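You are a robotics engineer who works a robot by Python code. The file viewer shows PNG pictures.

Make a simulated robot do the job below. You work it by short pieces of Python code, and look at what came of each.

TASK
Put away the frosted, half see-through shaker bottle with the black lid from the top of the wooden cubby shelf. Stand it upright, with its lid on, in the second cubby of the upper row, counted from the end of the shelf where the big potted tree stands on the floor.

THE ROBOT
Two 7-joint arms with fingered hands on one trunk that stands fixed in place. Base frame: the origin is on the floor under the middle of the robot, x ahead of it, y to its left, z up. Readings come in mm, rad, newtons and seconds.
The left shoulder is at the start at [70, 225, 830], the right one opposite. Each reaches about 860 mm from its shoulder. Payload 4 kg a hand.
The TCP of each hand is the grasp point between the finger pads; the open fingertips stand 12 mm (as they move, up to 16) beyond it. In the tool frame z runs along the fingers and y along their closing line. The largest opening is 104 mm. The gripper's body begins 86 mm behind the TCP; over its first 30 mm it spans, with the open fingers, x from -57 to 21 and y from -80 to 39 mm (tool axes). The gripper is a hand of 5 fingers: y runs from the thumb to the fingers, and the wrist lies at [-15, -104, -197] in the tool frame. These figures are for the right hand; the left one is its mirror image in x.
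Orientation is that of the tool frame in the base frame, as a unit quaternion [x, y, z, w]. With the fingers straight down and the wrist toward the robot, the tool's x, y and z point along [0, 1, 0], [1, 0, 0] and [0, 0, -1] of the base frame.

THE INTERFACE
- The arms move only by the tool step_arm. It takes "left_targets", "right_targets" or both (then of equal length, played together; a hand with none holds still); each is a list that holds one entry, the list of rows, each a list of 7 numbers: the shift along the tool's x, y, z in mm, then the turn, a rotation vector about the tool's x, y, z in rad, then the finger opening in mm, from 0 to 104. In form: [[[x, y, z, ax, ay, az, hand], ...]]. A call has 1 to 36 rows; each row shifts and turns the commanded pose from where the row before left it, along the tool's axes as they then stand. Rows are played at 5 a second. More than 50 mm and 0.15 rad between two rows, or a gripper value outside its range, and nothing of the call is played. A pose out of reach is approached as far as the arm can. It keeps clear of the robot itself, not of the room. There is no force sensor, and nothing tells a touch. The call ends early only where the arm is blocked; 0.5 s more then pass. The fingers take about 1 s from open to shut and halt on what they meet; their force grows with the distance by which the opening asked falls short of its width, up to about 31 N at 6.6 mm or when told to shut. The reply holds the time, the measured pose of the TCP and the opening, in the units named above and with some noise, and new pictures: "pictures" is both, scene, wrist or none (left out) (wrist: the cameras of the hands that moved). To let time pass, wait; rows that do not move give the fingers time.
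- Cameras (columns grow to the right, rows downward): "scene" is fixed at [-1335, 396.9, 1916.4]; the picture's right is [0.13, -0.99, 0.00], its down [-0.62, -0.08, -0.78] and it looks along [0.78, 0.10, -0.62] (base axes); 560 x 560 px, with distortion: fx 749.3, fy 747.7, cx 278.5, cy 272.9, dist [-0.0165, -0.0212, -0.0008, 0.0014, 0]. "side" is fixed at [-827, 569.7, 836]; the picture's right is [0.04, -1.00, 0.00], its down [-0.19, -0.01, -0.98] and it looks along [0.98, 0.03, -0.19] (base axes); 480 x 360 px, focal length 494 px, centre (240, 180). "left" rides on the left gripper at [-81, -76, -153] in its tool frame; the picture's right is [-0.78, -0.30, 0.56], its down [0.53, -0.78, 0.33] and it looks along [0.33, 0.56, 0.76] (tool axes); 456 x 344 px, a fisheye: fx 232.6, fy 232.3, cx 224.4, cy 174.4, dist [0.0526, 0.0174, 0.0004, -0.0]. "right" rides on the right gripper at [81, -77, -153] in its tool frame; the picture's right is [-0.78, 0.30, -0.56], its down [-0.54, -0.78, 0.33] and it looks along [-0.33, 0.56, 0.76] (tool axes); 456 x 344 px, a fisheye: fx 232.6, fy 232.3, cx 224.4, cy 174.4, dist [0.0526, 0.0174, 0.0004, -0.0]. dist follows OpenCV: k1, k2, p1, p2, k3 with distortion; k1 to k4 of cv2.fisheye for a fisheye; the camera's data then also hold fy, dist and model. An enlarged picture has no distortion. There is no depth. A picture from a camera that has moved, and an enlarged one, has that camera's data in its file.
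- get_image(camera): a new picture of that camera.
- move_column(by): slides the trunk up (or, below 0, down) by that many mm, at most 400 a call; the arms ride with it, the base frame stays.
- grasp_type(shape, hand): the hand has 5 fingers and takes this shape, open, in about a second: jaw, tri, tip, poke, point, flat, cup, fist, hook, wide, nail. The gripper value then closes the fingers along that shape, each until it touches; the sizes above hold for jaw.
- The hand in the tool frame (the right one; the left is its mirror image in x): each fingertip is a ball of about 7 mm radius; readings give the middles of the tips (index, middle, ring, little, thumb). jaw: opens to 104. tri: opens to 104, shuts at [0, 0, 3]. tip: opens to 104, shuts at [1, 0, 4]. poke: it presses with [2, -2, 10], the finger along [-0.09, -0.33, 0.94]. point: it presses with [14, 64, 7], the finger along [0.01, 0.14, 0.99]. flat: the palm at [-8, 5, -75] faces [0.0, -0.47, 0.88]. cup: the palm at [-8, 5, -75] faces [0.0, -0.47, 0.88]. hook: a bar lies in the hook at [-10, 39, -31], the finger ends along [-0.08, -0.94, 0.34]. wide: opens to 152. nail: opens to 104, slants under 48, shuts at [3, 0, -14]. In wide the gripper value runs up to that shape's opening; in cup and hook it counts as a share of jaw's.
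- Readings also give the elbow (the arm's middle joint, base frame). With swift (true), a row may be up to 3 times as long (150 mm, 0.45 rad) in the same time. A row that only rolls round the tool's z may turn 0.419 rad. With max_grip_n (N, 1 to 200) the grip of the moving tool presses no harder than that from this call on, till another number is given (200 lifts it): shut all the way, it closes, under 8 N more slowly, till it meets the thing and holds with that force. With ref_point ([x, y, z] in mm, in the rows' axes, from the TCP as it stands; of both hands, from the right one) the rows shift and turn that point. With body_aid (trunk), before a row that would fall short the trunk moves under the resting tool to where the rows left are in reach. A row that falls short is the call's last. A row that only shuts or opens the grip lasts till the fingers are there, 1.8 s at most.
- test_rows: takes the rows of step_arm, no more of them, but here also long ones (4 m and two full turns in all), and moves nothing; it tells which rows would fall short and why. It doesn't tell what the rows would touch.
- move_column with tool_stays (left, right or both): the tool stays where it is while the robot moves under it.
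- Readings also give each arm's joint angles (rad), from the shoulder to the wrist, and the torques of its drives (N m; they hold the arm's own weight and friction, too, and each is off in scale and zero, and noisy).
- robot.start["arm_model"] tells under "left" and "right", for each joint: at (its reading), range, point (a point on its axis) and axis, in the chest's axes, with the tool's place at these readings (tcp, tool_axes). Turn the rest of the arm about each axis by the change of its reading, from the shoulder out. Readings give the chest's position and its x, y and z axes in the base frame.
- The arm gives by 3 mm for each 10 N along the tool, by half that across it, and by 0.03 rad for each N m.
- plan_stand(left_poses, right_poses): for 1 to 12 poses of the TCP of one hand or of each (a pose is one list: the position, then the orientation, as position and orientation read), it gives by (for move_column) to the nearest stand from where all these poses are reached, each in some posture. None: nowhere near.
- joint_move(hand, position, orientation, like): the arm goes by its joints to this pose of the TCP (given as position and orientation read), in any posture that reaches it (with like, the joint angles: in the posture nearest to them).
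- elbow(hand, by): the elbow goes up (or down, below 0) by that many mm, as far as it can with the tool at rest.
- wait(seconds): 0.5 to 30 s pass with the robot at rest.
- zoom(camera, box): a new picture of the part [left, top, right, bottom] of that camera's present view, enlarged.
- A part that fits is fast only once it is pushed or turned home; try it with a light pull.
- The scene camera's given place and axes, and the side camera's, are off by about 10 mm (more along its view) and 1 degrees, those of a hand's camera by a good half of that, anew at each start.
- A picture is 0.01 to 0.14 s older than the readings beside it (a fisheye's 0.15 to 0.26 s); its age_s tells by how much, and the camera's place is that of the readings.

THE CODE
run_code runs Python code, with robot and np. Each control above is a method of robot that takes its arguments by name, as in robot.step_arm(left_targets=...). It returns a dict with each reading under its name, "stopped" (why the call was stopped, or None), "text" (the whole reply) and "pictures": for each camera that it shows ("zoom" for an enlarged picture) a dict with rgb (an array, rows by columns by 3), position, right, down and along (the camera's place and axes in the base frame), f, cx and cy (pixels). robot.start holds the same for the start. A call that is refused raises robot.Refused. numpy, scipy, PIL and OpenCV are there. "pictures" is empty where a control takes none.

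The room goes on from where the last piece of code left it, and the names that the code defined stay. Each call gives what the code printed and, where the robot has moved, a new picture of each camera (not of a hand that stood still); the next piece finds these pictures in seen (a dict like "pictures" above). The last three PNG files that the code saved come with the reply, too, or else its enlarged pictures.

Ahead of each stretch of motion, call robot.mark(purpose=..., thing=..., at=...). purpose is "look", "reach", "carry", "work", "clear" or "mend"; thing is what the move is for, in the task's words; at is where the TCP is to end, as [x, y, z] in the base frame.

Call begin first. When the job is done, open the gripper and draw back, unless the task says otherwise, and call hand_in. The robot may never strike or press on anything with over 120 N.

Request:
begin()

```text
The code runs in /workdir/runs/start0.
time_s: 0.0
left_position: [324.2, 473.2, 867.4]
left_orientation: [0.707, 0.707, 0.0, 0.0]
left_finger_gap: 103.8
left_shape: jaw
left_fingertips: [[-5.8, 57.8, 2.5], [10.8, 58.7, 4.0], [28.1, 59.1, -0.4], [43.2, 57.2, -19.3], [-0.2, -58.7, 2.5]]
left_joint angles: [-0.023, 1.417, 1.082, 1.983, 1.625, -1.993, 0.302]
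left_joint torques: [4.38, 13.93, 5.5, -1.03, -0.15, 0.69, -0.07]
left_elbow: [77.0, 553.3, 796.8]
right_position: [566.7, 67.6, 832.6]
right_orientation: [0.707, 0.707, 0.0, 0.0]
right_finger_gap: 103.5
right_shape: jaw
right_fingertips: [[5.7, 57.9, 2.8], [-10.4, 59.3, 3.2], [-27.6, 59.2, 0.5], [-42.6, 56.7, -18.9], [0.1, -58.9, 1.7]]
right_joint angles: [2.028, 0.099, -1.55, 1.374, -1.756, 1.536, -1.866]
right_joint torques: [15.73, 0.28, 5.94, -2.23, -1.25, -0.51, -0.03]
right_elbow: [364.6, -239.6, 976.2]
trunk travel left (down, up): [-325.0, 615.0]
chest position: [-0.2, 0.6, 830.1]
chest axes: [[1.0, 0.0004, -0.0001], [-0.0004, 1.0, -0.0002], [0.0001, 0.0002, 1.0]]
at 0 s; pictures: scene, right, left, side
```

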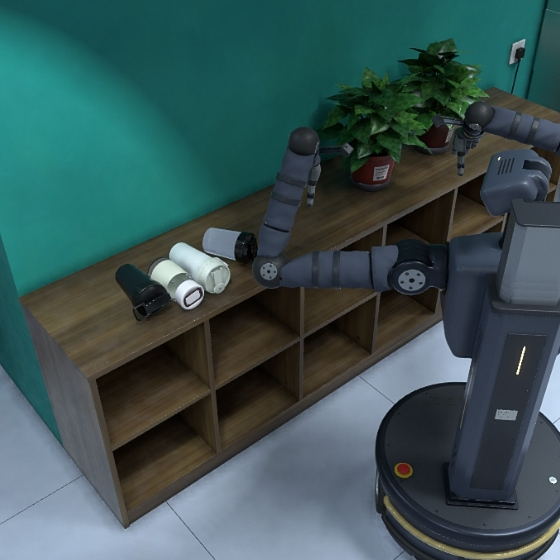

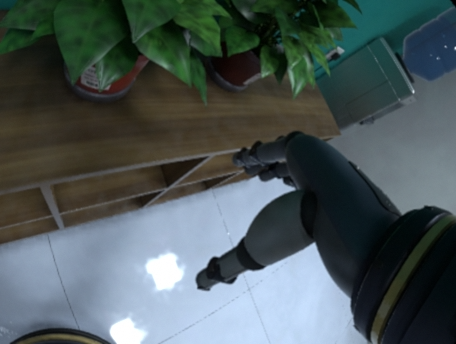

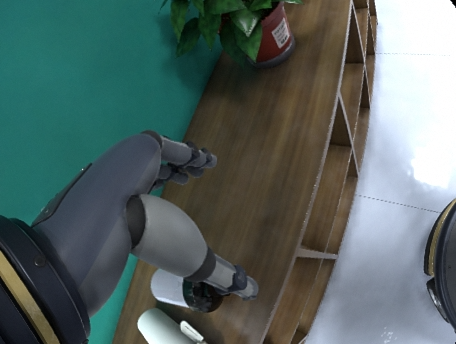

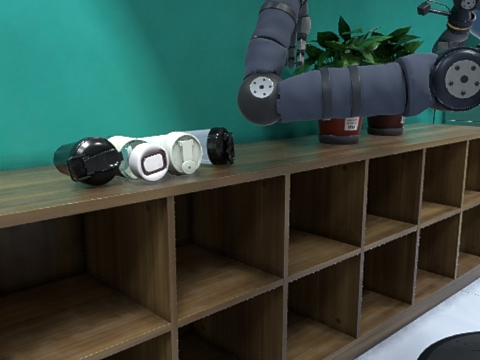

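```python
import json
print(robot.start.keys())
print(robot.start['arm_model'])
for k,v in robot.start['pictures'].items():
    print(k,{a:(b if a!='rgb' else b.shape) for a,b in v.items()})
z1=robot.zoom(camera='scene',box=[100,200,280,340])
z2=robot.zoom(camera='side',box=[40,100,260,220])
z3=robot.zoom(camera='right',box=[280,0,456,160])
```

```text
dict_keys(['stopped', 'text', 'time_s', 'left_position', 'left_orientation', 'left_finger_gap', 'left_shape', 'left_fingertips', 'left_joint angles', 'left_joint torques', 'left_elbow', 'right_position', 'right_orientation', 'right_finger_gap', 'right_shape', 'right_fingertips', 'right_joint angles', 'right_joint torques', 'right_elbow', 'trunk travel left (down, up)', 'chest position', 'chest axes', 'pictures', 'arm_model'])
{'left': {'at': [-0.02199, 1.41773, 1.08263, 1.98182, 1.6242, -1.99299, 0.30212], 'range': [[-1.15192, 2.96706], [-0.40143, 2.56563], [-2.56563, 2.56563], [0.03491, 2.51327], [-2.86234, 2.86234], [-2.00713, 2.00713], [-3.00197, 3.00197]], 'point': [[69.9, 154.8, 0.1], [69.9, 224.8, 0.1], [69.6, 322.7, -14.9], [78.6, 553.6, -32.9], [126.9, 545.9, 55.7], [221.5, 488.7, 235.2], [254.6, 488.6, 191.3]], 'axis': [[0.0, -1.0, -0.0002], [0.9998, 0.0, -0.0219], [0.0033, -0.9883, 0.1523], [0.8729, -0.0714, -0.4827], [-0.4486, 0.2716, -0.8515], [-0.2383, -0.9546, -0.1789], [-0.6019, 0.0006, 0.7985]], 'slides': [False, False, False, False, False, False, False], 'tcp': [325.9, 473.5, 38.0], 'tool_axes': [[0.0008, 1.0, -0.0001], [1.0, -0.0008, 0.0002], [0.0002, -0.0001, -1.0]]}, 'right': {'at': [2.0272, 0.09931, -1.54898, 1.37375, -1.75615, 1.53641, -1.86628], 'range': [[-1.15192, 2.96706], [-0.40143, 2.56563], [-2.56563, 2.56563], [0.03491, 2.51327], [-2.86234, 2.86234], [-2.00713, 2.00713], [-3.00197, 3.00197]],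 'point': [[69.9, -155.2, 0.0], [69.9, -225.2, 0.0], [158.3, -235.0, 43.4], [366.2, -238.1, 146.0], [408.5, -149.1, 169.1], [461.8, 52.5, 200.3], [494.9, 52.5, 156.4]], 'axis': [[0.0, -1.0, -0.0002], [0.4408, 0.0002, -0.8976], [0.8932, -0.0993, 0.4386], [-0.4427, -0.0218, 0.8964], [0.2527, 0.9561, 0.1481], [-0.7641, 0.2911, -0.5757], [0.6019, 0.0005, -0.7986]], 'slides': [False, False, False, False, False, False, False], 'tcp': [566.3, 67.6, 3.1], 'tool_axes': [[-0.0004, 1.0, 0.0003], [1.0, 0.0004, 0.0001], [0.0001, 0.0003, -1.0]]}}
scene {'position': array([-1335. ,   396.9,  1916.4]), 'right': array([ 0.1311, -0.9914,  0.    ]), 'down': array([-0.6151, -0.0813, -0.7843]), 'along': array([ 0.7775,  0.1028, -0.6204]), 'f': 749.3, 'cx': 278.5, 'cy': 272.9, 'fy': 747.7, 'dist': array([-0.0165, -0.0212, -0.0008,  0.0014,  0.    ]), 'model': 'radial', 'age_s': 0.031, 'rgb': (560, 560, 3)}
right {'position': array([489.3, 149.8, 986.4]), 'right': array([ 0.2984, -0.7749,  0.5572]), 'down': array([-0.7753, -0.5373, -0.332 ]), 'along': array([ 0.5566, -0.333 , -0.7611]), 'f': 232.6, 'cx': 224.4, 'cy': 174.4, 'fy': 232.3, 'dist': array([ 0.0526,  0.0174,  0.0004, -0.    ]), 'model': 'fisheye', 'age_s': 0.205, 'rgb': (344, 456, 3)}
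left {'position': array([ 249.6,  394. , 1020.2]), 'right': array([-0.2958, -0.7776, -0.5548]), 'down': array([-0.7765,  0.5339, -0.3345]), 'along': array([ 0.5564,  0.3318, -0.7618]), 'f': 232.6, 'cx': 224.4, 'cy': 174.4, 'fy': 232.3, 'dist': array([ 0.0526,  0.0174,  0.0004, -0.    ]), 'model': 'fisheye', 'age_s': 0.153, 'rgb': (344, 456, 3)}
side {'position': array([-827. ,  569.7,  836. ]), 'right': array([ 0.035 , -0.9994,  0.    ]), 'down': array([-0.1912, -0.0067, -0.9815]), 'along': array([ 0.9809,  0.0343, -0.1913]), 'f': 494.5, 'cx': 240.0, 'cy': 180.0, 'age_s': 0.031, 'rgb': (360, 480, 3)}
at 0 s; pictures: 002_zoom.png, 003_zoom.png, 004_zoom.png
```

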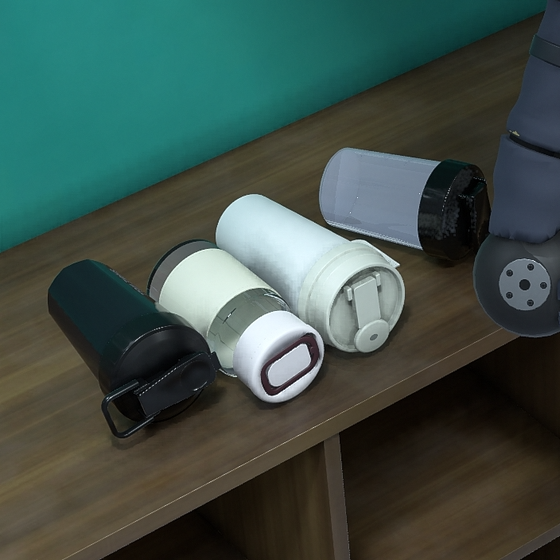

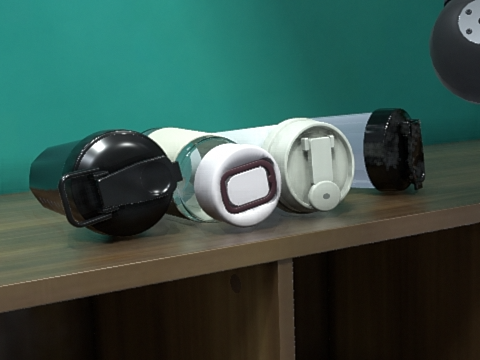

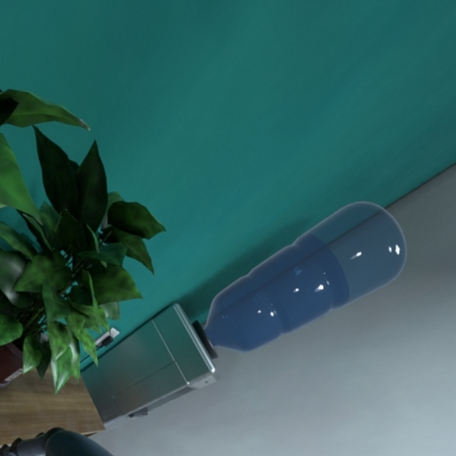

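```python
import cv2
from PIL import Image, ImageDraw
from scipy.spatial.transform import Rotation as Rot
np.set_printoptions(precision=3,suppress=True,linewidth=160)
def K_(c): return np.array([[c['f'],0,c['cx']],[0,c.get('fy',c['f']),c['cy']],[0,0,1.]])
def ray(c,u,v):
    p=np.array([[[u,v]]],float)
    m=c.get('model')
    if m=='fisheye': n=cv2.fisheye.undistortPoints(p,K_(c),np.array(c['dist'],float))[0,0]
    elif m=='radial': n=cv2.undistortPoints(p,K_(c),np.array(c['dist'],float))[0,0]
    else: n=np.array([(u-c['cx'])/c['f'],(v-c['cy'])/c.get('fy',c['f'])])
    d=n[0]*c['right']+n[1]*c['down']+c['along']
    return d/np.linalg.norm(d)
def proj(c,P):
    P=np.atleast_2d(np.array(P,float))-c['position']
    X=np.stack([P@c['right'],P@c['down'],P@c['along']],1)
    m=c.get('model')
    if m=='fisheye':
        r=np.hypot(X[:,0],X[:,1]);th=np.arctan2(r,X[:,2]);k=c['dist']
        td=th*(1+k[0]*th**2+k[1]*th**4+k[2]*th**6+k[3]*th**8)
        return np.stack([c['cx']+c['f']*td*X[:,0]/r,c['cy']+c['fy']*td*X[:,1]/r],1)
    if m=='radial':
        return cv2.projectPoints(X,np.zeros(3),np.zeros(3),K_(c),np.array(c['dist'],float))[0][:,0]
    return np.stack([c['cx']+c['f']*X[:,0]/X[:,2],c['cy']+c.get('fy',c['f'])*X[:,1]/X[:,2]],1)
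def onz(c,u,v,z):
    d=ray(c,u,v);return c['position']+d*(z-c['position'][2])/d[2]
def tri(*obs):
    A=np.zeros((3,3));b=np.zeros(3)
    for c,u,v in obs:
        d=ray(c,u,v);M=np.eye(3)-np.outer(d,d);A+=M;b+=M@c['position']
    P=np.linalg.solve(A,b)
    return P,[round(float(np.linalg.norm(np.cross(P-c['position'],ray(c,u,v)))),1) for c,u,v in obs]
S0=robot.start['pictures']
print({k:v for k,v in z1['pictures']['zoom'].items() if k!='rgb'})
for n in S0: Image.fromarray(S0[n]['rgb']).save(f's0_{n}.png')
za=robot.zoom(camera='scene',box=[0,250,300,550])
zb=robot.zoom(camera='scene',box=[280,30,560,310])
zc=robot.zoom(camera='left',box=[0,150,228,344])
```

```text
{'position': array([-1335. ,   396.9,  1916.4]), 'right': array([ 0.131, -0.991,  0.   ]), 'down': array([-0.615, -0.081, -0.784]), 'along': array([ 0.777,  0.103, -0.62 ]), 'f': 2326.1, 'cx': 555.3, 'cy': 288.8, 'age_s': 0.031}
at 0 s; pictures: s0_right.png, s0_left.png, s0_side.png
```

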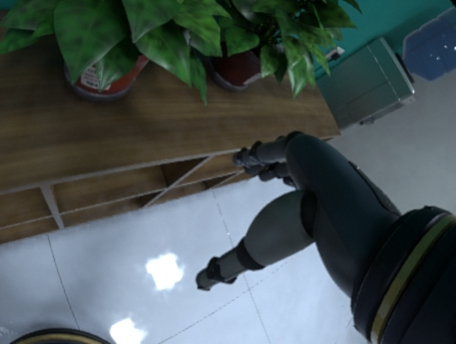

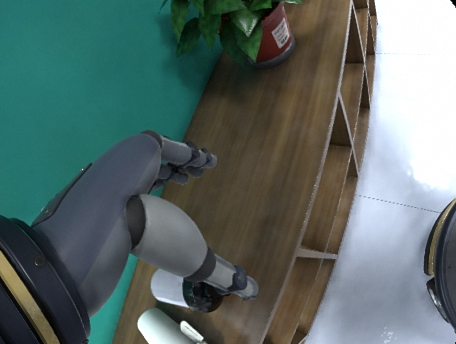

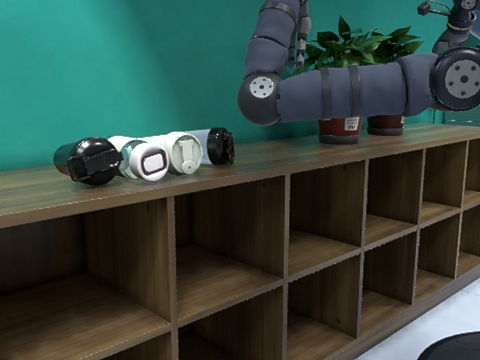

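```python
def save(p,name): Image.fromarray(p['rgb']).save(name)
Za,Zb,Zc=[z['pictures']['zoom'] for z in (za,zb,zc)]
save(Za,'za.png');save(Zb,'zb.png');save(Zc,'zc.png')
```

```text
at 0 s; pictures: za.png, zb.png, zc.png
```

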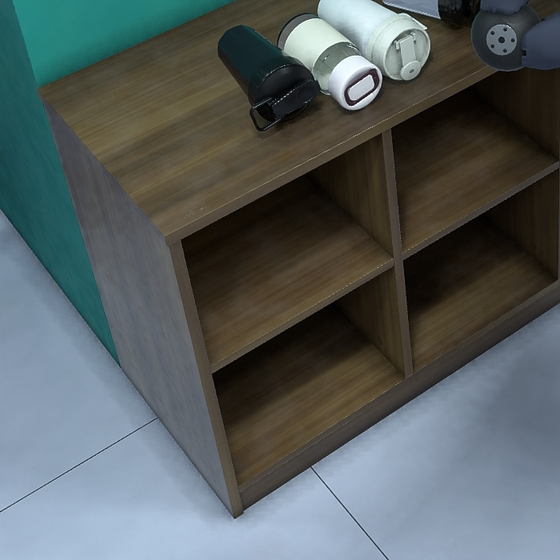

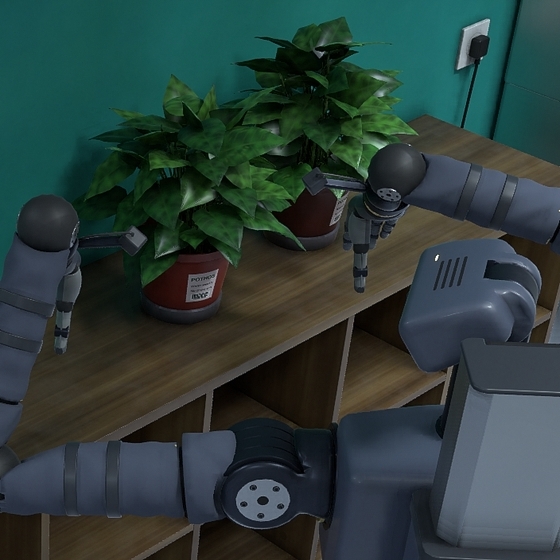

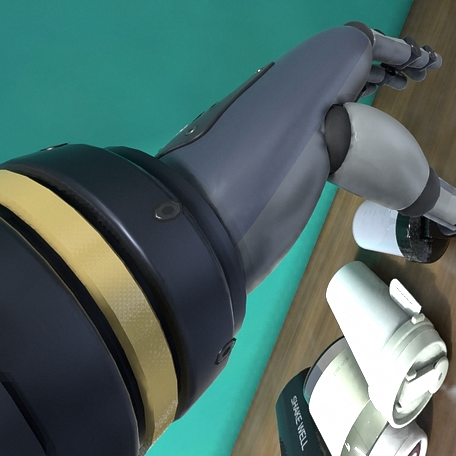

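```python
def zm(cam,box,name=None):
    p=robot.zoom(camera=cam,box=box)['pictures']['zoom']
    if name: save(p,name)
    return p
A1=zm('scene',[180,290,320,430],'a1.png')
A2=zm('side',[140,160,320,340],'a2.png')
A3=zm('scene',[190,210,280,300],'a3.png')
```

```text
at 0 s; pictures: a1.png, a2.png, a3.png
```

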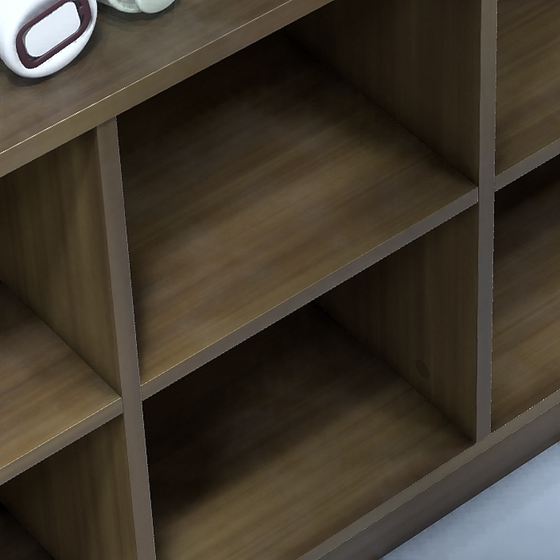

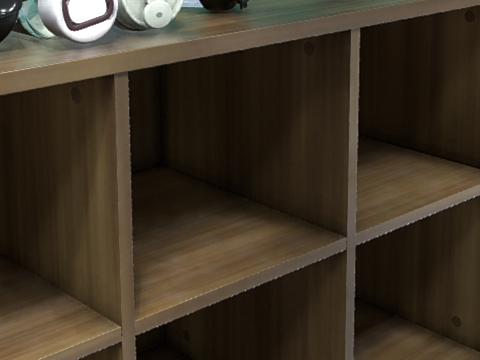

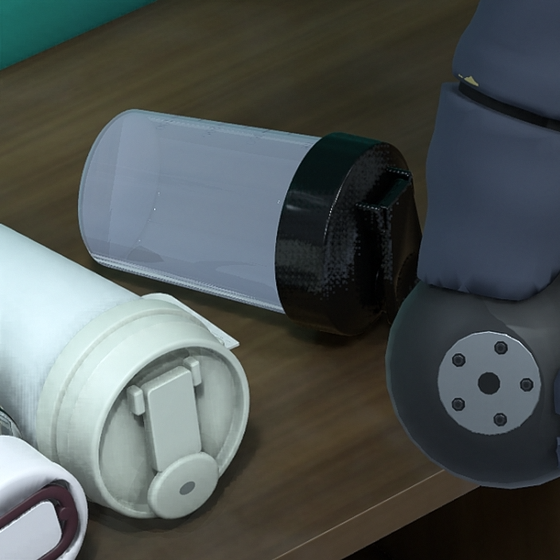

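```python
pFL=tri((A1,141,385),(A2,135,320));pFR=tri((A1,478,187),(A2,346,238));pTL=tri((A1,117,116),(A2,128,71))
print(pFL,pFR,pTL)
print('floor corner',onz(Za,235,517,0))
for z in (640,660,680):
    print(z,onz(Za,165,236,z),onz(Za,38,90,z),onz(Zb,424,115,z))
B1=zm('side',[180,115,250,175],'b1.png')
B2=zm('left',[140,255,260,344],'b2.png')
B3=zm('side',[300,100,480,260],'b3.png')
```

```text
(array([ 53.337, 738.892, 389.934]), [17.7, 17.7]) (array([269.918, 527.03 , 393.138]), [20.7, 20.7]) (array([ 58.4  , 741.331, 635.098]), [18.7, 18.7])
floor corner [-171.75   997.681    0.   ]
640 [-184.695 1000.736  640.   ] [  66.397 1274.036  640.   ] [1569.91   -84.709  640.   ]
660 [-202.719  991.275  660.   ] [  44.438 1260.292  660.   ] [1524.393  -77.163  660.   ]
680 [-220.743  981.813  680.   ] [  22.48  1246.548  680.   ] [1478.876  -69.616  680.   ]
at 0 s; pictures: b1.png, b2.png, b3.png
```

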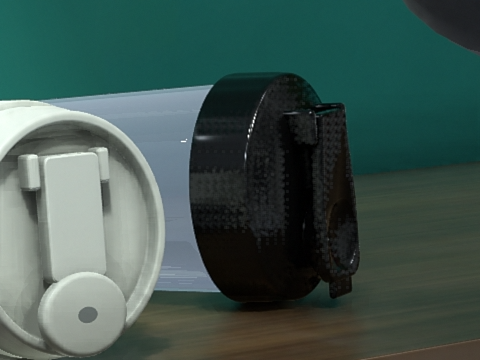

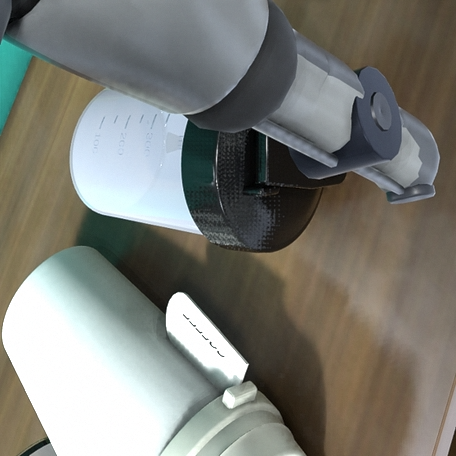

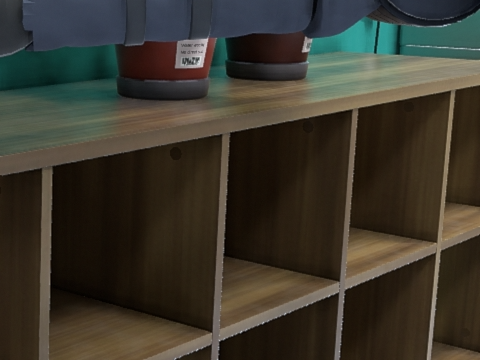

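```python
C1=zm('right',[200,0,456,256],'c1.png')
C2=zm('scene',[240,110,380,300],'c2.png')
C3=zm('side',[220,0,380,130],'c3.png')
```

```text
at 0 s; pictures: c1.png, c2.png, c3.png
```

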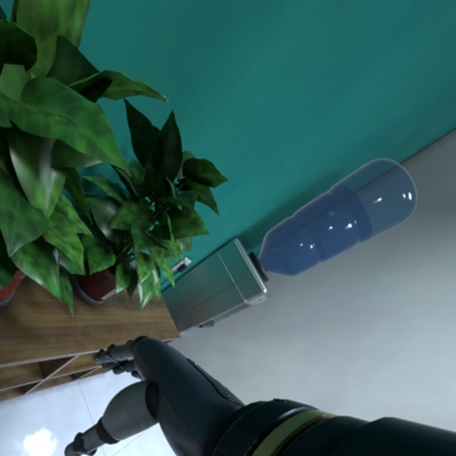

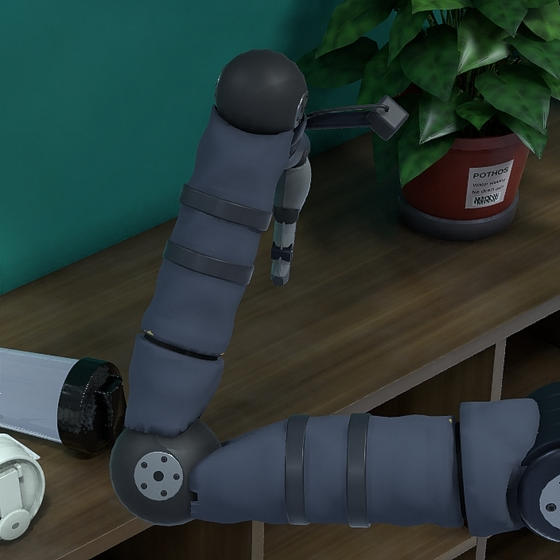

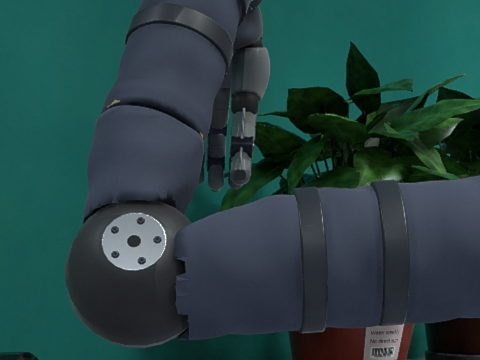

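```python
D1=zm('left',[250,200,394,344],'d1.png')
D2=zm('left',[280,0,440,200],'d2.png')
D3=zm('right',[0,110,260,260],'d3.png')
```

```text
at 0 s; pictures: d1.png, d2.png, d3.png
```

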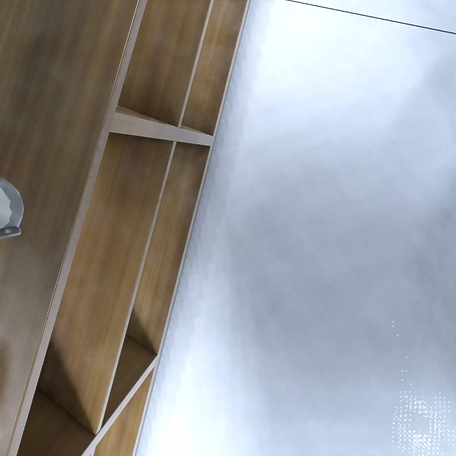

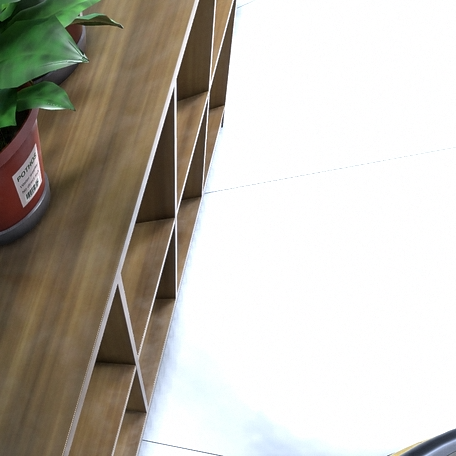

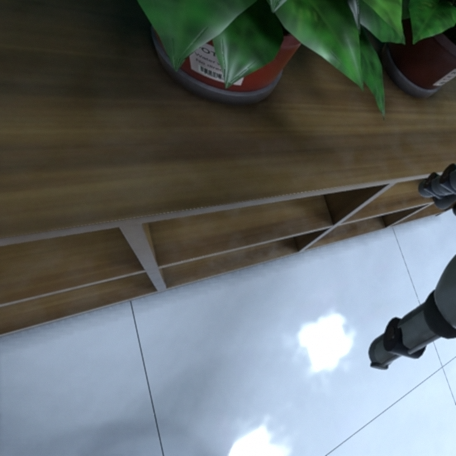

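```python
from scipy.optimize import least_squares
def corr(c,d,hand=False):
    # d: 3 shift, 3 rotvec, both in the camera's own axes
    Rc=np.stack([c['right'],c['down'],c['along']],1)
    U,_,Vt=np.linalg.svd(Rc);Rc=U@Vt
    R2=Rc@Rot.from_rotvec(d[3:]).as_matrix()
    o=dict(c);o['position']=c['position']+Rc@d[:3];o['right'],o['down'],o['along']=R2.T
    return o
CAMS=['scene','side','left','right']
# shelf obs: (pic,cam,k,side(-1 left,0,+1 right),level,u,v,sigma)
so=[(A1,'scene',1,1,'mid',141,385,2),(A1,'scene',2,-1,'mid',478,187,2),(A1,'scene',1,1,'und',117,116,2),(A1,'scene',1,-1,'und',97,126,2),
(A1,'scene',1,-1,'mid',121,397,2),(A1,'scene',2,1,'mid',494,177,2),(A1,'scene',2,-1,'bot',476,441,2),(A1,'scene',2,1,'bot',491,432,2),
(Za,'scene',0,-1,'top',165,236,2),(Za,'scene',0,-1,'flo',235,518,2),(Za,'scene',0,1,'mid',210,367,2),(Za,'scene',0,1,'bot',238,488,2),
(Zb,'scene',3,0,'und',209,393,2),(Zb,'scene',4,0,'und',351,318,2),(C2,'scene',3,0,'und',500,344,3),
(A2,'side',1,1,'mid',135,320,2),(A2,'side',2,-1,'mid',346,238,2),(A2,'side',1,1,'und',128,71,2),(A2,'side',1,-1,'und',114,73,2),(A2,'side',2,-1,'und',351,29,2),(A2,'side',2,1,'und',360,28,2),(A2,'side',2,1,'mid',356,234,2),
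(B3,'side',3,0,'und',226,134,2),(B3,'side',3,0,'mid',216,333,2),(B3,'side',4,0,'und',355,109,2),(B3,'side',4,0,'mid',342,281,2),(B3,'side',5,0,'und',452,90,2),(B3,'side',5,0,'mid',439,241,2),
(D1,'left',2,1,'und',116,111,2),(D1,'left',2,-1,'und',110,131,2),(D1,'left',2,1,'mid',178,127,2),(D1,'left',2,-1,'mid',174,141,2),(D1,'left',2,1,'bot',213,135,2),(D1,'left',2,-1,'bot',210,146,2),(D1,'left',1,1,'mid',96,434,2),(D1,'left',1,1,'bot',157,355,2),
(D2,'left',3,0,'und',120,276,3),(D2,'left',3,0,'mid',137,365,3),(D2,'left',3,0,'bot',147,410,3),(D2,'left',4,0,'mid',176,217,3),(D2,'left',4,0,'bot',176,297,3),
(D3,'right',3,-1,'und',120,227,2),(D3,'right',3,1,'und',141,223,2),(D3,'right',3,-1,'bot',158,290,2),(D3,'right',3,1,'bot',166,288,2),(D3,'right',4,0,'und',392,184,3),(D3,'right',4,0,'mid',334,227,3),(D3,'right',4,0,'bot',301,250,3)]
lo=[(C2,'scene',[265.5,473,865],281,277,4),(C3,'side',[265.5,473,865],238,178,3),(C2,'scene',[77.5,553.5,797],165,468,5),(C3,'side',[77.5,553.5,797],133,275,5),
(C2,'scene',[221,488.7,1065],261,93,4),(Zb,'scene',[507.8,67.7,831],360,286,3),(Zb,'scene',[462,52.5,1030],396,170,3)]
def shelfpt(q,k,sd,lv):
    x0,y0,yaw,p,t,zt,zu,zm_,zb=q
    s=(k-1)*p+sd*t/2
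    return np.array([x0+s*np.cos(yaw),y0+s*np.sin(yaw),{'top':zt,'und':zu,'mid':zm_,'bot':zb,'flo':0}[lv]])
def res(x,show=False):
    q=x[:9];D={n:x[9+6*i:15+6*i] for i,n in enumerate(CAMS)}
    r=[]
    for c,n,k,sd,lv,u,v,sg in so:
        e=proj(corr(c,D[n]),shelfpt(q,k,sd,lv))[0]-[u,v];r+=list(e/sg)
        if show: print(n,k,sd,lv,e)
    for c,n,P,u,v,sg in lo:
        e=proj(corr(c,D[n]),P)[0]-[u,v];r+=list(e/sg)
        if show: print(n,P,e)
    for n in CAMS:
        f=1 if n in('scene','side') else .55
        r+=list(D[n][:3]/(np.array([7,7,14])*f))+list(D[n][3:]/(0.012*f))
    return np.array(r)
x0=np.r_[50,745,-0.75,320,16,660,640,390,80,np.zeros(24)]
sol=least_squares(res,x0,loss='soft_l1',x_scale=np.r_[1,1,.002,1,1,1,1,1,1,[1,1,1,.002,.002,.002]*4])
res(sol.x,True);print(sol.x[:9],np.degrees(sol.x[2]));print(sol.x[9:].reshape(4,6))
print(np.sqrt(np.diag(np.linalg.inv(sol.jac.T@sol.jac)))[:9])
```

```text
scene 1 1 mid [-0.347  1.051]
scene 2 -1 mid [0.336 0.162]
scene 1 1 und [-0.356 -0.487]
scene 1 -1 und [-0.691  0.309]
scene 1 -1 mid [0.954 0.064]
scene 2 1 mid [0.417 0.691]
scene 2 -1 bot [-0.89  0.53]
scene 2 1 bot [-0.963 -0.091]
scene 0 -1 top [ 2.318 -0.368]
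scene 0 -1 flo [0.073 0.881]
scene 0 1 mid [ 0.24  -0.647]
scene 0 1 bot [-0.327 -2.891]
scene 3 0 und [ 0.936 -1.563]
scene 4 0 und [ 0.695 -1.825]
scene 3 0 und [ 0.906 -3.308]
side 1 1 mid [-0.026  0.692]
side 2 -1 mid [ 0.671 -1.223]
side 1 1 und [0.319 0.95 ]
side 1 -1 und [0.198 1.627]
side 2 -1 und [-0.503  0.832]
side 2 1 und [-0.267  0.081]
side 2 1 mid [-0.443 -0.745]
side 3 0 und [-0.395 -0.281]
side 3 0 mid [-0.5  -2.19]
side 4 0 und [-0.23   0.233]
side 4 0 mid [ 0.076 -0.363]
side 5 0 und [0.539 0.699]
side 5 0 mid [-0.288  1.331]
left 2 1 und [-0.582 -0.456]
left 2 -1 und [-0.544  0.12 ]
left 2 1 mid [0.604 0.359]
left 2 -1 mid [0.943 0.042]
left 2 1 bot [-0.533  1.371]
left 2 -1 bot [-0.084  0.341]
left 1 1 mid [0.518 0.119]
left 1 1 bot [-0.271 -0.761]
left 3 0 und [0.012 0.715]
left 3 0 mid [ 0.297 -2.925]
left 3 0 bot [0.163 0.792]
left 4 0 mid [ 0.377 -0.965]
left 4 0 bot [0.241 0.129]
right 3 -1 und [-0.943 -0.543]
right 3 1 und [-0.051  0.095]
right 3 -1 bot [0.375 0.612]
right 3 1 bot [1.093 0.267]
right 4 0 und [1.088 0.379]
right 4 0 mid [ 1.729 -0.492]
right 4 0 bot [-0.48  2.37]
scene [265.5, 473, 865] [-1.89   0.105]
side [265.5, 473, 865] [ 0.862 -2.299]
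scene [77.5, 553.5, 797] [ 0.905 -0.086]
side [77.5, 553.5, 797] [ 2.661 -1.555]
scene [221, 488.7, 1065] [-0.607  2.183]
scene [507.8, 67.7, 831] [-0.664  0.644]
scene [462, 52.5, 1030] [0.668 1.884]
[ 80.32  724.892  -0.785 330.829  16.156 631.766 614.002 358.381  74.255] -44.974154579229754
[[  1.887   3.234   0.921  -0.002   0.025   0.031]
 [  8.786   6.585   3.801  -0.006  -0.001  -0.   ]
 [ -0.126   0.647  -4.617  -0.002   0.005   0.001]
 [  0.442   0.723 -17.408  -0.004   0.005  -0.003]]
[3.886 2.11  0.004 1.504 0.794 4.625 2.381 3.201 4.556]
at 0 s; pictures: none, as the robot has not moved
```

```python
DC={n:sol.x[9+6*i:15+6*i] for i,n in enumerate(CAMS)}
def circ(C,a,r,n=240):
    e1=np.cross(a,[0,0,1.]);
    if np.linalg.norm(e1)<1e-3: e1=np.array([1.,0,0])
    e1/=np.linalg.norm(e1);e2=np.cross(a,e1);t=np.linspace(0,2*np.pi,n)
    return C+r*(np.outer(np.cos(t),e1)+np.outer(np.sin(t),e2))
def dpoly(pl,p):
    a=pl[:-1];b=pl[1:];ab=b-a;t=np.clip(((p-a)*ab).sum(1)/((ab*ab).sum(1)+1e-12),0,1)
    return np.min(np.linalg.norm(a+t[:,None]*ab-p,axis=1))
def axv(yaw,pit): return np.array([np.cos(yaw)*np.cos(pit),np.sin(yaw)*np.cos(pit),np.sin(pit)])
def sil(c,u,v,B,a,r0,r1,L):
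    d=ray(c,u,v);o=c['position'];n=np.cross(d,a);nn=np.linalg.norm(n)
    dist=abs((B-o)@n)/nn
    h=np.cross(o-B,d)@np.cross(a,d)/nn**2
    rr=r0+(r1-r0)*h/L
    return (dist-rr)*c['f']/np.linalg.norm(B+a*h-o)
bo=[(A3,'scene','bot',[(132,110),(100,135),(82,180),(79,215),(86,245),(97,262)]),
(A3,'scene','lid0',[(325,136),(295,175),(278,230),(275,265),(285,312)]),
(A3,'scene','body',[(150,112),(230,124),(315,137),(110,267),(200,291),(278,312)]),
(A3,'scene','lids',[(345,133),(370,138),(305,324),(335,333)]),
(B1,'side','lid0',[(222,78),(200,115),(190,170),(198,245),(225,295)]),
(B1,'side','lid1',[(280,77),(257,110),(246,170)]),
(B1,'side','lids',[(245,73),(270,73),(250,302),(270,302)]),
(B1,'side','body',[(60,99),(140,92),(210,86),(160,290),(215,292)]),
(B2,'left','bot',[(105,88),(80,120),(70,160),(76,190),(92,210)]),
(B2,'left','lid0',[(186,125),(182,170),(190,215),(207,241)]),
(B2,'left','lids',[(225,247),(245,251)]),
(B2,'left','body',[(110,215),(150,223),(195,232)])]
def bres(x,obs,show=False):
    B=x[:3];a=axv(x[3],x[4]);r0,r1,L,Rl,Hl=x[5:10];r=[]
    for c,n,kind,pts in obs:
        c=corr(c,DC[n]);rr=[]
        for p in pts:
            if kind=='bot': e=dpoly(proj(c,circ(B,a,r0)),np.array(p))
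            elif kind=='lid0': e=dpoly(proj(c,circ(B+a*L,a,Rl)),np.array(p))
            elif kind=='lid1': e=dpoly(proj(c,circ(B+a*(L+Hl),a,Rl)),np.array(p))
            elif kind=='body': e=sil(c,*p,B,a,r0,r1,L)
            elif kind=='lids': e=sil(c,*p,B,a,Rl,Rl,L)
            rr.append(e)
        if show: print(n,kind,np.array(rr))
        r+=rr
    return np.array(r)
print(onz(corr(A3,DC['scene']),110,187,668),onz(corr(A3,DC['scene']),350,235,675))
b0=np.r_[onz(corr(A3,DC['scene']),120,187,668),-1.9,0.05,36,42,115,46,25]
bs=least_squares(bres,b0,args=(bo,),loss='soft_l1',x_scale=[1,1,1,.01,.01,1,1,1,1,1])
bres(bs.x,bo,True);print(bs.x,np.degrees(bs.x[3:5]))
```

```text
[357.658 764.744 668.   ] [320.666 649.319 675.   ]
scene bot [0.711 1.031 0.219 0.173 2.214 1.043]
scene lid0 [0.106 0.347 0.795 0.712 0.531]
scene body [ 0.011  0.149  0.049 -0.172 -0.222 -0.072]
scene lids [ 0.435  0.435 -3.517 -1.111]
side lid0 [1.048 1.604 0.691 1.429 1.796]
side lid1 [2.547 0.217 0.923]
side lids [-0.36  -1.174  0.408  0.456]
side body [-2.542 -1.916 -1.489  1.279  0.88 ]
left bot [2.117 1.126 2.413 2.075 1.244]
left lid0 [5.067 5.654 8.265 9.059]
left lids [1.894 3.218]
left body [-0.387  0.536  1.581]
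[351.597 759.591 672.452  -1.9     0.063  36.09   40.573 103.693  44.263  23.611] [-108.871    3.615]
at 0 s; pictures: none, as the robot has not moved
```

```python
Z1=z1['pictures']['zoom'];Z2=z2['pictures']['zoom']
go=[(Z1,'scene','bot',[(217,238),(222,215),(238,198),(255,195)]),
(Z1,'scene','body',[(270,201),(310,220),(345,238),(225,253),(260,281),(295,308)]),
(A3,'scene','lid1',[(195,348),(240,370),(250,405),(235,465),(140,517),(100,465),(110,410),(150,362)]),
(B1,'side','lid1',[(60,111),(130,140),(164,220),(150,300),(10,130)]),
(B2,'left','bot',[(2,320),(20,275),(50,253),(85,247)]),
(B2,'left','body',[(105,260),(160,313),(8,352),(50,445)]),
(Zc,'left','lid1',[(440,342),(446,355),(437,390),(415,420),(397,425)])]
g0=np.r_[onz(corr(Z1,DC['scene']),248,228,668),-2.7,0.05,34,42,140,45,30]
gs=least_squares(lambda x:np.r_[bres(x,go),(x[7]-140)*1,],g0,loss='soft_l1',x_scale=[1,1,1,.01,.01,1,1,1,1,1])
bres(gs.x,go,True);print(gs.x,np.degrees(gs.x[3:5]))
cA3=corr(A3,DC['scene']);cB2=corr(B2,DC['left']);cB1=corr(B1,DC['side'])
print('tab',tri((cA3,238,346),(cB2,247,364)),tri((cA3,160,294),(cB2,178,293)))
print('hinge',tri((cA3,405,172),(cB1,343,104)),tri((cA3,375,205),(cB1,318,112),(cB2,265,188)))
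import matplotlib;matplotlib.use('Agg');import matplotlib.pyplot as plt
def outline(x):
    B=x[:3];a=axv(x[3],x[4]);r0,r1,L,Rl,Hl=x[5:10];e=np.cross(a,[0,0,1]);e/=np.linalg.norm(e)
    return np.array([B+a*h+e*r for h,r in [(0,r0),(L,r1),(L,Rl),(L+Hl,Rl),(L+Hl,-Rl),(L,-Rl),(L,-r1),(0,-r0),(0,r0)]])
Q=sol.x[:9];O=np.r_[Q[:2],0];es=np.array([np.cos(Q[2]),np.sin(Q[2]),0]);en=np.array([-es[1],es[0],0])
print('back',[(onz(corr(c,DC['scene']),u,v,633)-O)@np.stack([es,en],1) for c,u,v in [(Za,38,90),(Zb,424,115),(A3,0,70),(A3,160,3)]])
plt.figure(figsize=(7,7))
for x in (bs.x,gs.x): o=outline(x);plt.plot(o[:,0],o[:,1])
for n in (0,380): plt.plot(*np.array([O+es*s+en*n for s in(-340,700)])[:,:2].T,'k')
for k in range(4): plt.plot(*np.array([O+es*(k-1)*Q[3]+en*n for n in(0,380)])[:,:2].T,'k:')
plt.plot(70,225,'ro');plt.axis('equal');plt.grid();plt.savefig('plan.png')
```

```text
scene bot [1.484 2.876 2.644 2.868]
scene body [-1.676  0.293  0.808  0.867 -1.383 -4.385]
scene lid1 [2.984 1.949 0.468 4.934 0.148 3.023 0.133 0.539]
side lid1 [1.663 2.461 0.933 3.515 7.848]
left bot [0.579 4.07  0.471 0.516]
left body [ 1.48  -0.251  1.344  3.523]
left lid1 [0.585 2.299 0.092 0.186 1.091]
[292.312 836.467 670.866  -2.339   0.073  30.165  40.24  140.     39.888  45.158] [-134.028    4.202]
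tab (array([229.467, 687.243, 681.639]), [1.4, 1.4]) (array([267.929, 727.408, 678.03 ]), [1.1, 1.1])
hinge (array([319.89 , 622.028, 711.633]), [1.4, 1.4]) (array([292.213, 631.156, 712.235]), [2.4, 2.7, 0.5])
Traceback (most recent call last):
  File "code10", line 16, in <module>
    import matplotlib;matplotlib.use('Agg');import matplotlib.pyplot as plt
    ^^^^^^^^^^^^^^^^^
ModuleNotFoundError: No module named 'matplotlib'
at 0 s; pictures: none, as the robot has not moved
```

```python
def outline(x):
    B=x[:3];a=axv(x[3],x[4]);r0,r1,L,Rl,Hl=x[5:10];e=np.cross(a,[0,0,1]);e/=np.linalg.norm(e)
    return np.array([B+a*h+e*r for h,r in [(0,r0),(L,r1),(L,Rl),(L+Hl,Rl),(L+Hl,-Rl),(L,-Rl),(L,-r1),(0,-r0),(0,r0)]])
Q=sol.x[:9].copy();O=np.r_[Q[:2],0];es=np.array([np.cos(Q[2]),np.sin(Q[2]),0]);en=np.array([-es[1],es[0],0])
print('back',[(onz(corr(c,DC['scene']),u,v,633)-O)@np.stack([es,en],1) for c,u,v in [(Za,38,90),(Zb,424,115),(A3,0,70),(A3,160,3)]])
def planimg(extra=(),box=(-100,100,700,1000),sc=1.0,name='plan.png'):
    x0,y0,x1,y1=box
    im=Image.new('RGB',(int((y1-y0)*sc),int((x1-x0)*sc)),'white');d=ImageDraw.Draw(im)
    T=lambda p:((y1-p[1])*sc,(x1-p[0])*sc)
    for g in range(-1000,1500,100):
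        d.line([T((g,y0)),T((g,y1))],'#ddd');d.line([T((x0,g)),T((x1,g))],'#ddd');d.text(T((g,y1)),str(g),'gray');d.text(T((x1,g)),str(g),'gray')
    L=[([O+es*s+en*n for s in(-340,1000)],'black') for n in(0,380)]+[([O+es*(k-1)*Q[3]+en*n for n in(0,380)],'brown') for k in range(5)]+[(outline(bs.x),'blue'),(outline(gs.x),'green')]+list(extra)
    for pts,col in L:
        if len(pts)==1: p=T(pts[0]);d.ellipse([p[0]-7*sc,p[1]-7*sc,p[0]+7*sc,p[1]+7*sc],outline=col)
        else: d.line([T(p) for p in pts],col,2)
    im.save(name)
planimg([([(229,687),(268,727)],'green'),([(70,225)],'red')])
AM=robot.start['arm_model']['left']
JP=np.array(AM['point']);JA=np.array(AM['axis']);JA/=np.linalg.norm(JA,axis=1)[:,None];J0=np.array(AM['at']);JR=np.array(AM['range'])
T0=np.array(AM['tcp']);TA=np.array(AM['tool_axes']).T
def fk(q,chest=830.):
    R=np.eye(3);t=np.zeros(3);pts=[]
    for i in range(7):
        pts.append(R@JP[i]+t)
        Ri=Rot.from_rotvec(JA[i]*(q[i]-J0[i])).as_matrix();ti=JP[i]-Ri@JP[i]
        t=R@ti+t;R=R@Ri
    off=np.array([0,0,chest])
    return R@T0+t+off,R@TA,np.array(pts)+off
print(fk(np.array(robot.start['left_joint angles'])))
print(np.linalg.norm(JP[3]-JP[1]),np.linalg.norm(JP[5]-JP[3]))
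```

```text
back [array([-342.587,  374.72 ]), array([1665.512,  378.702]), array([209.943, 379.039]), array([303.698, 376.063])]
(array([325.873, 473.156, 867.319]), array([[ 0.002,  1.   , -0.002],
       [ 1.   , -0.002, -0.   ],
       [-0.   , -0.002, -1.   ]]), array([[  69.9  ,  154.8  ,  830.1  ],
       [  69.9  ,  224.8  ,  830.1  ],
       [  69.583,  322.689,  815.029],
       [  78.572,  553.575,  796.845],
       [ 127.004,  545.817,  885.368],
       [ 221.845,  488.502, 1064.704],
       [ 254.867,  488.356, 1020.746]]))
330.56637760062654 310.66063477692177
at 0 s; pictures: plan.png
```

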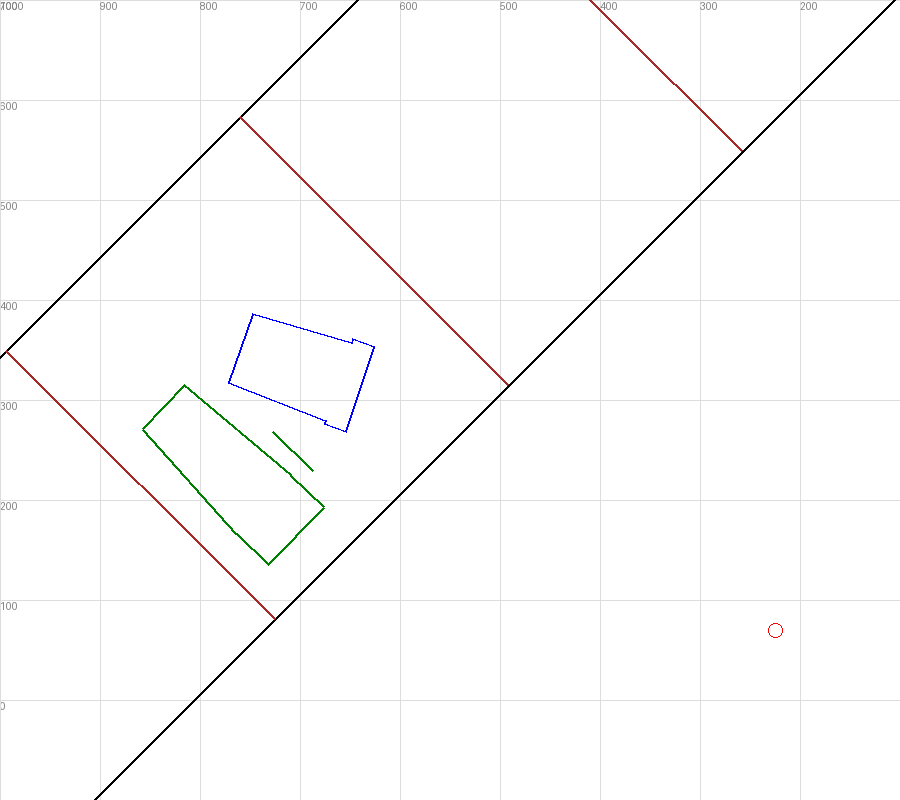

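```python
def pose(r): return np.array(r['left_position'],float),Rot.from_quat(r['left_orientation'])
def RXZ(x,z):
    x=np.array(x,float);x/=np.linalg.norm(x);z=np.array(z,float);z=z-x*(z@x);z/=np.linalg.norm(z)
    return Rot.from_matrix(np.stack([x,np.cross(z,x),z],1))
def rows_from(P0,R0,poses,grips):
    rows=[];P,R=P0,R0
    for (p,r),g in zip(poses,grips):
        rows.append([*map(float,R.inv().apply(p-P)),*map(float,(R.inv()*r).as_rotvec()),float(g)]);P,R=p,r
    return rows
def slerp(R0,R1,t): return R0*Rot.from_rotvec((R0.inv()*R1).as_rotvec()*t)
def sh(s,n,z): return O+es*s+en*n+np.array([0,0,z])
def shc(P): P=np.array(P)-O;return np.stack([P@es,P@en,P[...,2]],-1)
def Rplace(psi): return RXZ([0,0,-1],[np.cos(np.radians(psi)),np.sin(np.radians(psi)),0])
a=axv(*bs.x[3:5]);Rg=RXZ(-a,[0,0,-1]);Pg=bs.x[:3]+a*78+Rg.apply([0,0,6])
print(Pg,Rg.as_quat())
Pc,Rc=pose(robot.start)
Ppre=Pg+[0,0,95]
way=[(Ppre,Rg),(Pg,Rg),(Pg+[0,0,80],Rg),(sh(200,-150,700),slerp(Rg,Rplace(30),.6)),(sh(190,-110,460),Rplace(30)),(sh(165,110,450),Rplace(30))]
for k in range(1,len(way)+1):
    try: print(k,robot.test_rows(left_targets=[rows_from(Pc,Rc,way[:k],[100]*k)])['text'])
    except Exception as e: print(k,e)
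print(robot.plan_stand(left_poses=[[*map(float,p),*map(float,r.as_quat())] for p,r in way])['text'])
```

```text
[326.297 685.572 671.382] [ 0.813  0.581 -0.026  0.018]
1 every row is in reach
left fingertips at the last pose, as now bent (base frame): [[381.0, 661.0, 764.0], [388.0, 677.0, 762.0], [394.0, 693.0, 765.0], [397.0, 709.0, 783.0], [272.0, 705.0, 765.0]]
2 every row is in reach
left fingertips at the last pose, as now bent (base frame): [[381.0, 661.0, 669.0], [388.0, 677.0, 667.0], [394.0, 693.0, 670.0], [397.0, 709.0, 688.0], [272.0, 705.0, 670.0]]
3 every row is in reach
left fingertips at the last pose, as now bent (base frame): [[381.0, 662.0, 749.0], [388.0, 677.0, 747.0], [394.0, 693.0, 750.0], [397.0, 709.0, 768.0], [272.0, 705.0, 750.0]]
4 every row is in reach
left fingertips at the last pose, as now bent (base frame): [[142.0, 521.0, 732.0], [138.0, 532.0, 719.0], [129.0, 543.0, 709.0], [107.0, 551.0, 704.0], [99.0, 430.0, 671.0]]
5 left hand would fall short: row 5 (row 5: the arm would meet the robot's body; short by 65.0 mm and 0.297 rad; another posture of the arm reaches the last pose; with body_aid the robot looks for a place from which the rows are in reach)
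left fingertips at the last pose, as now bent (base frame): [[113.0, 565.0, 466.0], [113.0, 567.0, 449.0], [109.0, 565.0, 432.0], [94.0, 553.0, 417.0], [170.0, 463.0, 460.0]]
6 left hand would fall short: row 5 (row 5: the arm would meet the robot's body; short by 65.0 mm and 0.297 rad; another posture of the arm reaches the last pose; with body_aid the robot looks for a place from which the rows are in reach)
left fingertips at the last pose, as now bent (base frame): [[250.0, 738.0, 456.0], [251.0, 740.0, 439.0], [247.0, 739.0, 422.0], [232.0, 726.0, 407.0], [308.0, 636.0, 450.0]]
by: 0.0
at 0 s; pictures: scene, side
```

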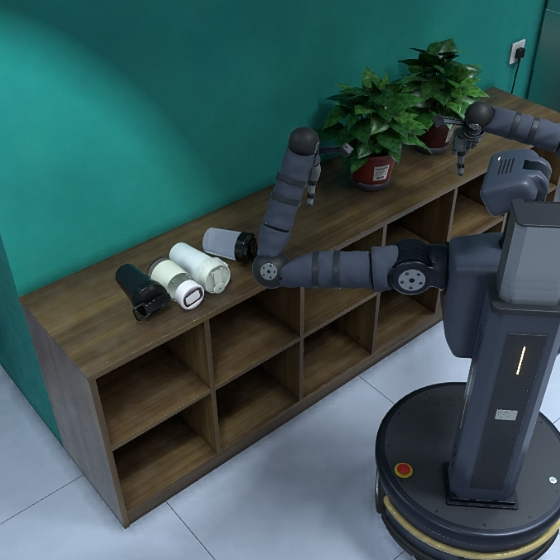

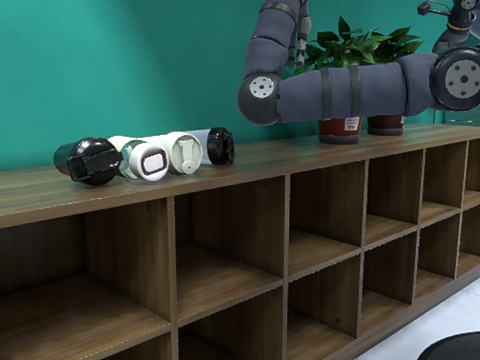

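```python
def fkJ(q,chest=830.):
    R=np.eye(3);t=np.zeros(3);pts=[];ax=[]
    for i in range(7):
        pts.append(R@JP[i]+t);ax.append(R@JA[i])
        Ri=Rot.from_rotvec(JA[i]*(q[i]-J0[i])).as_matrix();ti=JP[i]-Ri@JP[i]
        t=R@ti+t;R=R@Ri
    off=np.array([0,0,chest]);p=R@T0+t+off;pts=np.array(pts)+off;ax=np.array(ax)
    J=np.vstack([np.cross(ax,p-pts).T/300,ax.T])
    return p,R@TA,pts,J
def ik(q,P,R,chest=830.,lim=True,it=60):
    q=q.copy();Rm=R.as_matrix()
    for _ in range(it):
        p,r,pts,J=fkJ(q,chest);e=np.r_[(P-p)/300,Rot.from_matrix(Rm@r.T).as_rotvec()]
        if np.linalg.norm(e)<1e-4: break
        e2=e*min(1,.2/np.linalg.norm(e));W=np.ones(7)
        for _ in range(3):
            Jw=J*W;dq=W*(Jw.T@np.linalg.solve(Jw@Jw.T+1e-4*np.eye(6),e2))
            bad=((q+dq<JR[:,0])|(q+dq>JR[:,1]))&(W>0)
            if not lim or not bad.any(): break
            W[bad]=0
        q=q+dq
        if lim:q=np.clip(q,JR[:,0],JR[:,1])
    return q,np.linalg.norm(e),pts
def swivel(q,P,R,chest=830.,n=14,st=.15):
    out=[]
    for sg in(1,-1):
        qq=q.copy();prev=None;o=[]
        for i in range(n):
            J=fkJ(qq,chest)[3];v=np.linalg.svd(J)[2][-1]
            if prev is None: v=v*sg*np.sign(v[2])
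            elif v@prev<0: v=-v
            prev=v;qq,e,pts=ik(qq+st*v,P,R,chest,False)
            if (qq<JR[:,0]).any() or (qq>JR[:,1]).any(): break
            o.append((qq,pts))
        out=o[::-1]+[(q,fkJ(q,chest)[2])] if sg==1 else out+o
    return out
def simpath(q,way,chest=830.,P=None,R=None,show=True):
    if P is None: P,Rm,_,_=fkJ(q,chest);R=Rot.from_matrix(Rm)
    qs=[]
    for p,r in way:
        for t in np.linspace(0,1,9)[1:]: q,e,pts=ik(q,P+(p-P)*t,slerp(R,r,t),chest)
        P,R=p,r;qs.append(q)
        if show: print(p.round(),q.round(2),round(e,3),'elb',pts[3].round(),'n',shc(pts[3])[1].round(),'wr',pts[5].round())
    return qs
q0=np.array(robot.start['left_joint angles'])
qs=simpath(q0,way)
for k in (1,4,5):
    print('way',k)
    for qq,pts in swivel(qs[k],*way[k],st=.25): print(qq.round(2),pts[3].round(),shc(pts[3])[1].round())
```

```text
[326. 686. 766.] [-0.16  1.38  1.06  1.13  1.53 -1.9  -0.8 ] 0.0 elb [ 72. 552. 783.] n -128.0 wr [236. 745. 962.]
[326. 686. 671.] [-0.2   1.18  1.03  1.22  1.45 -1.8  -0.88] 0.0 elb [ 58. 537. 721.] n -149.0 wr [236. 745. 867.]
[326. 686. 751.] [-0.16  1.34  1.05  1.15  1.51 -1.89 -0.81] 0.0 elb [ 70. 550. 772.] n -131.0 wr [236. 745. 947.]
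[116. 477. 700.] [ 0.09  0.18  2.35  2.37  1.7  -2.    0.19] 0.0 elb [ 83. 298. 508.] n -300.0 wr [-99. 422. 727.]
[137. 513. 460.] [ 0.6  -0.31  2.53  1.92  1.54 -1.28 -0.33] 0.0 elb [236. 134. 559.] n -308.0 wr [ 18. 324. 445.]
[275. 686. 450.] [ 0.73  0.03  2.23  1.54  1.24 -0.98 -0.52] 0.0 elb [282. 251. 578.] n -193.0 wr [156. 497. 435.]
way 1
[-0.99  1.29  1.37  1.22  1.85 -1.51 -0.9 ] [ 11. 547. 786.] -175.0
[-0.79  1.27  1.27  1.22  1.76 -1.57 -0.89] [ 19. 546. 771.] -170.0
[-0.59  1.25  1.17  1.22  1.67 -1.64 -0.88] [ 29. 544. 754.] -165.0
[-0.39  1.22  1.09  1.22  1.57 -1.72 -0.87] [ 42. 541. 738.] -158.0
[-0.2   1.18  1.03  1.22  1.45 -1.8  -0.88] [ 58. 537. 721.] -149.0
[-0.02  1.14  0.99  1.22  1.32 -1.89 -0.89] [ 79. 531. 707.] -138.0
[ 0.15  1.09  0.98  1.22  1.18 -1.98 -0.93] [102. 525. 695.] -126.0
way 4
[ 0.6  -0.31  2.53  1.92  1.54 -1.28 -0.33] [236. 134. 559.] -308.0
way 5
[ 0.91  0.21  2.48  1.54  1.03 -1.23 -0.65] [314. 306. 622.] -131.0
[ 0.83  0.11  2.36  1.54  1.13 -1.11 -0.58] [301. 277. 599.] -161.0
[ 0.73  0.03  2.23  1.54  1.24 -0.98 -0.52] [282. 251. 578.] -193.0
[ 0.63 -0.04  2.09  1.54  1.34 -0.86 -0.47] [257. 230. 558.] -225.0
[ 0.52 -0.09  1.95  1.54  1.44 -0.73 -0.44] [228. 214. 540.] -257.0
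[ 0.41 -0.13  1.81  1.54  1.55 -0.61 -0.42] [197. 203. 526.] -287.0
[ 0.3  -0.14  1.67  1.54  1.67 -0.49 -0.43] [164. 197. 515.] -314.0
[ 0.19 -0.15  1.55  1.54  1.82 -0.38 -0.48] [134. 196. 507.] -336.0
[ 0.11 -0.14  1.44  1.54  1.98 -0.3  -0.56] [109. 198. 503.] -353.0
[ 0.05 -0.13  1.37  1.54  2.16 -0.24 -0.68] [ 90. 201. 501.] -364.0
[ 0.   -0.12  1.31  1.54  2.35 -0.2  -0.82] [ 76. 204. 500.] -371.0
[-0.03 -0.11  1.27  1.54  2.54 -0.18 -0.98] [ 66. 207. 500.] -377.0
[-0.06 -0.1   1.23  1.54  2.72 -0.16 -1.14] [ 57. 210. 500.] -381.0
at 0 s; pictures: none, as the robot has not moved
```

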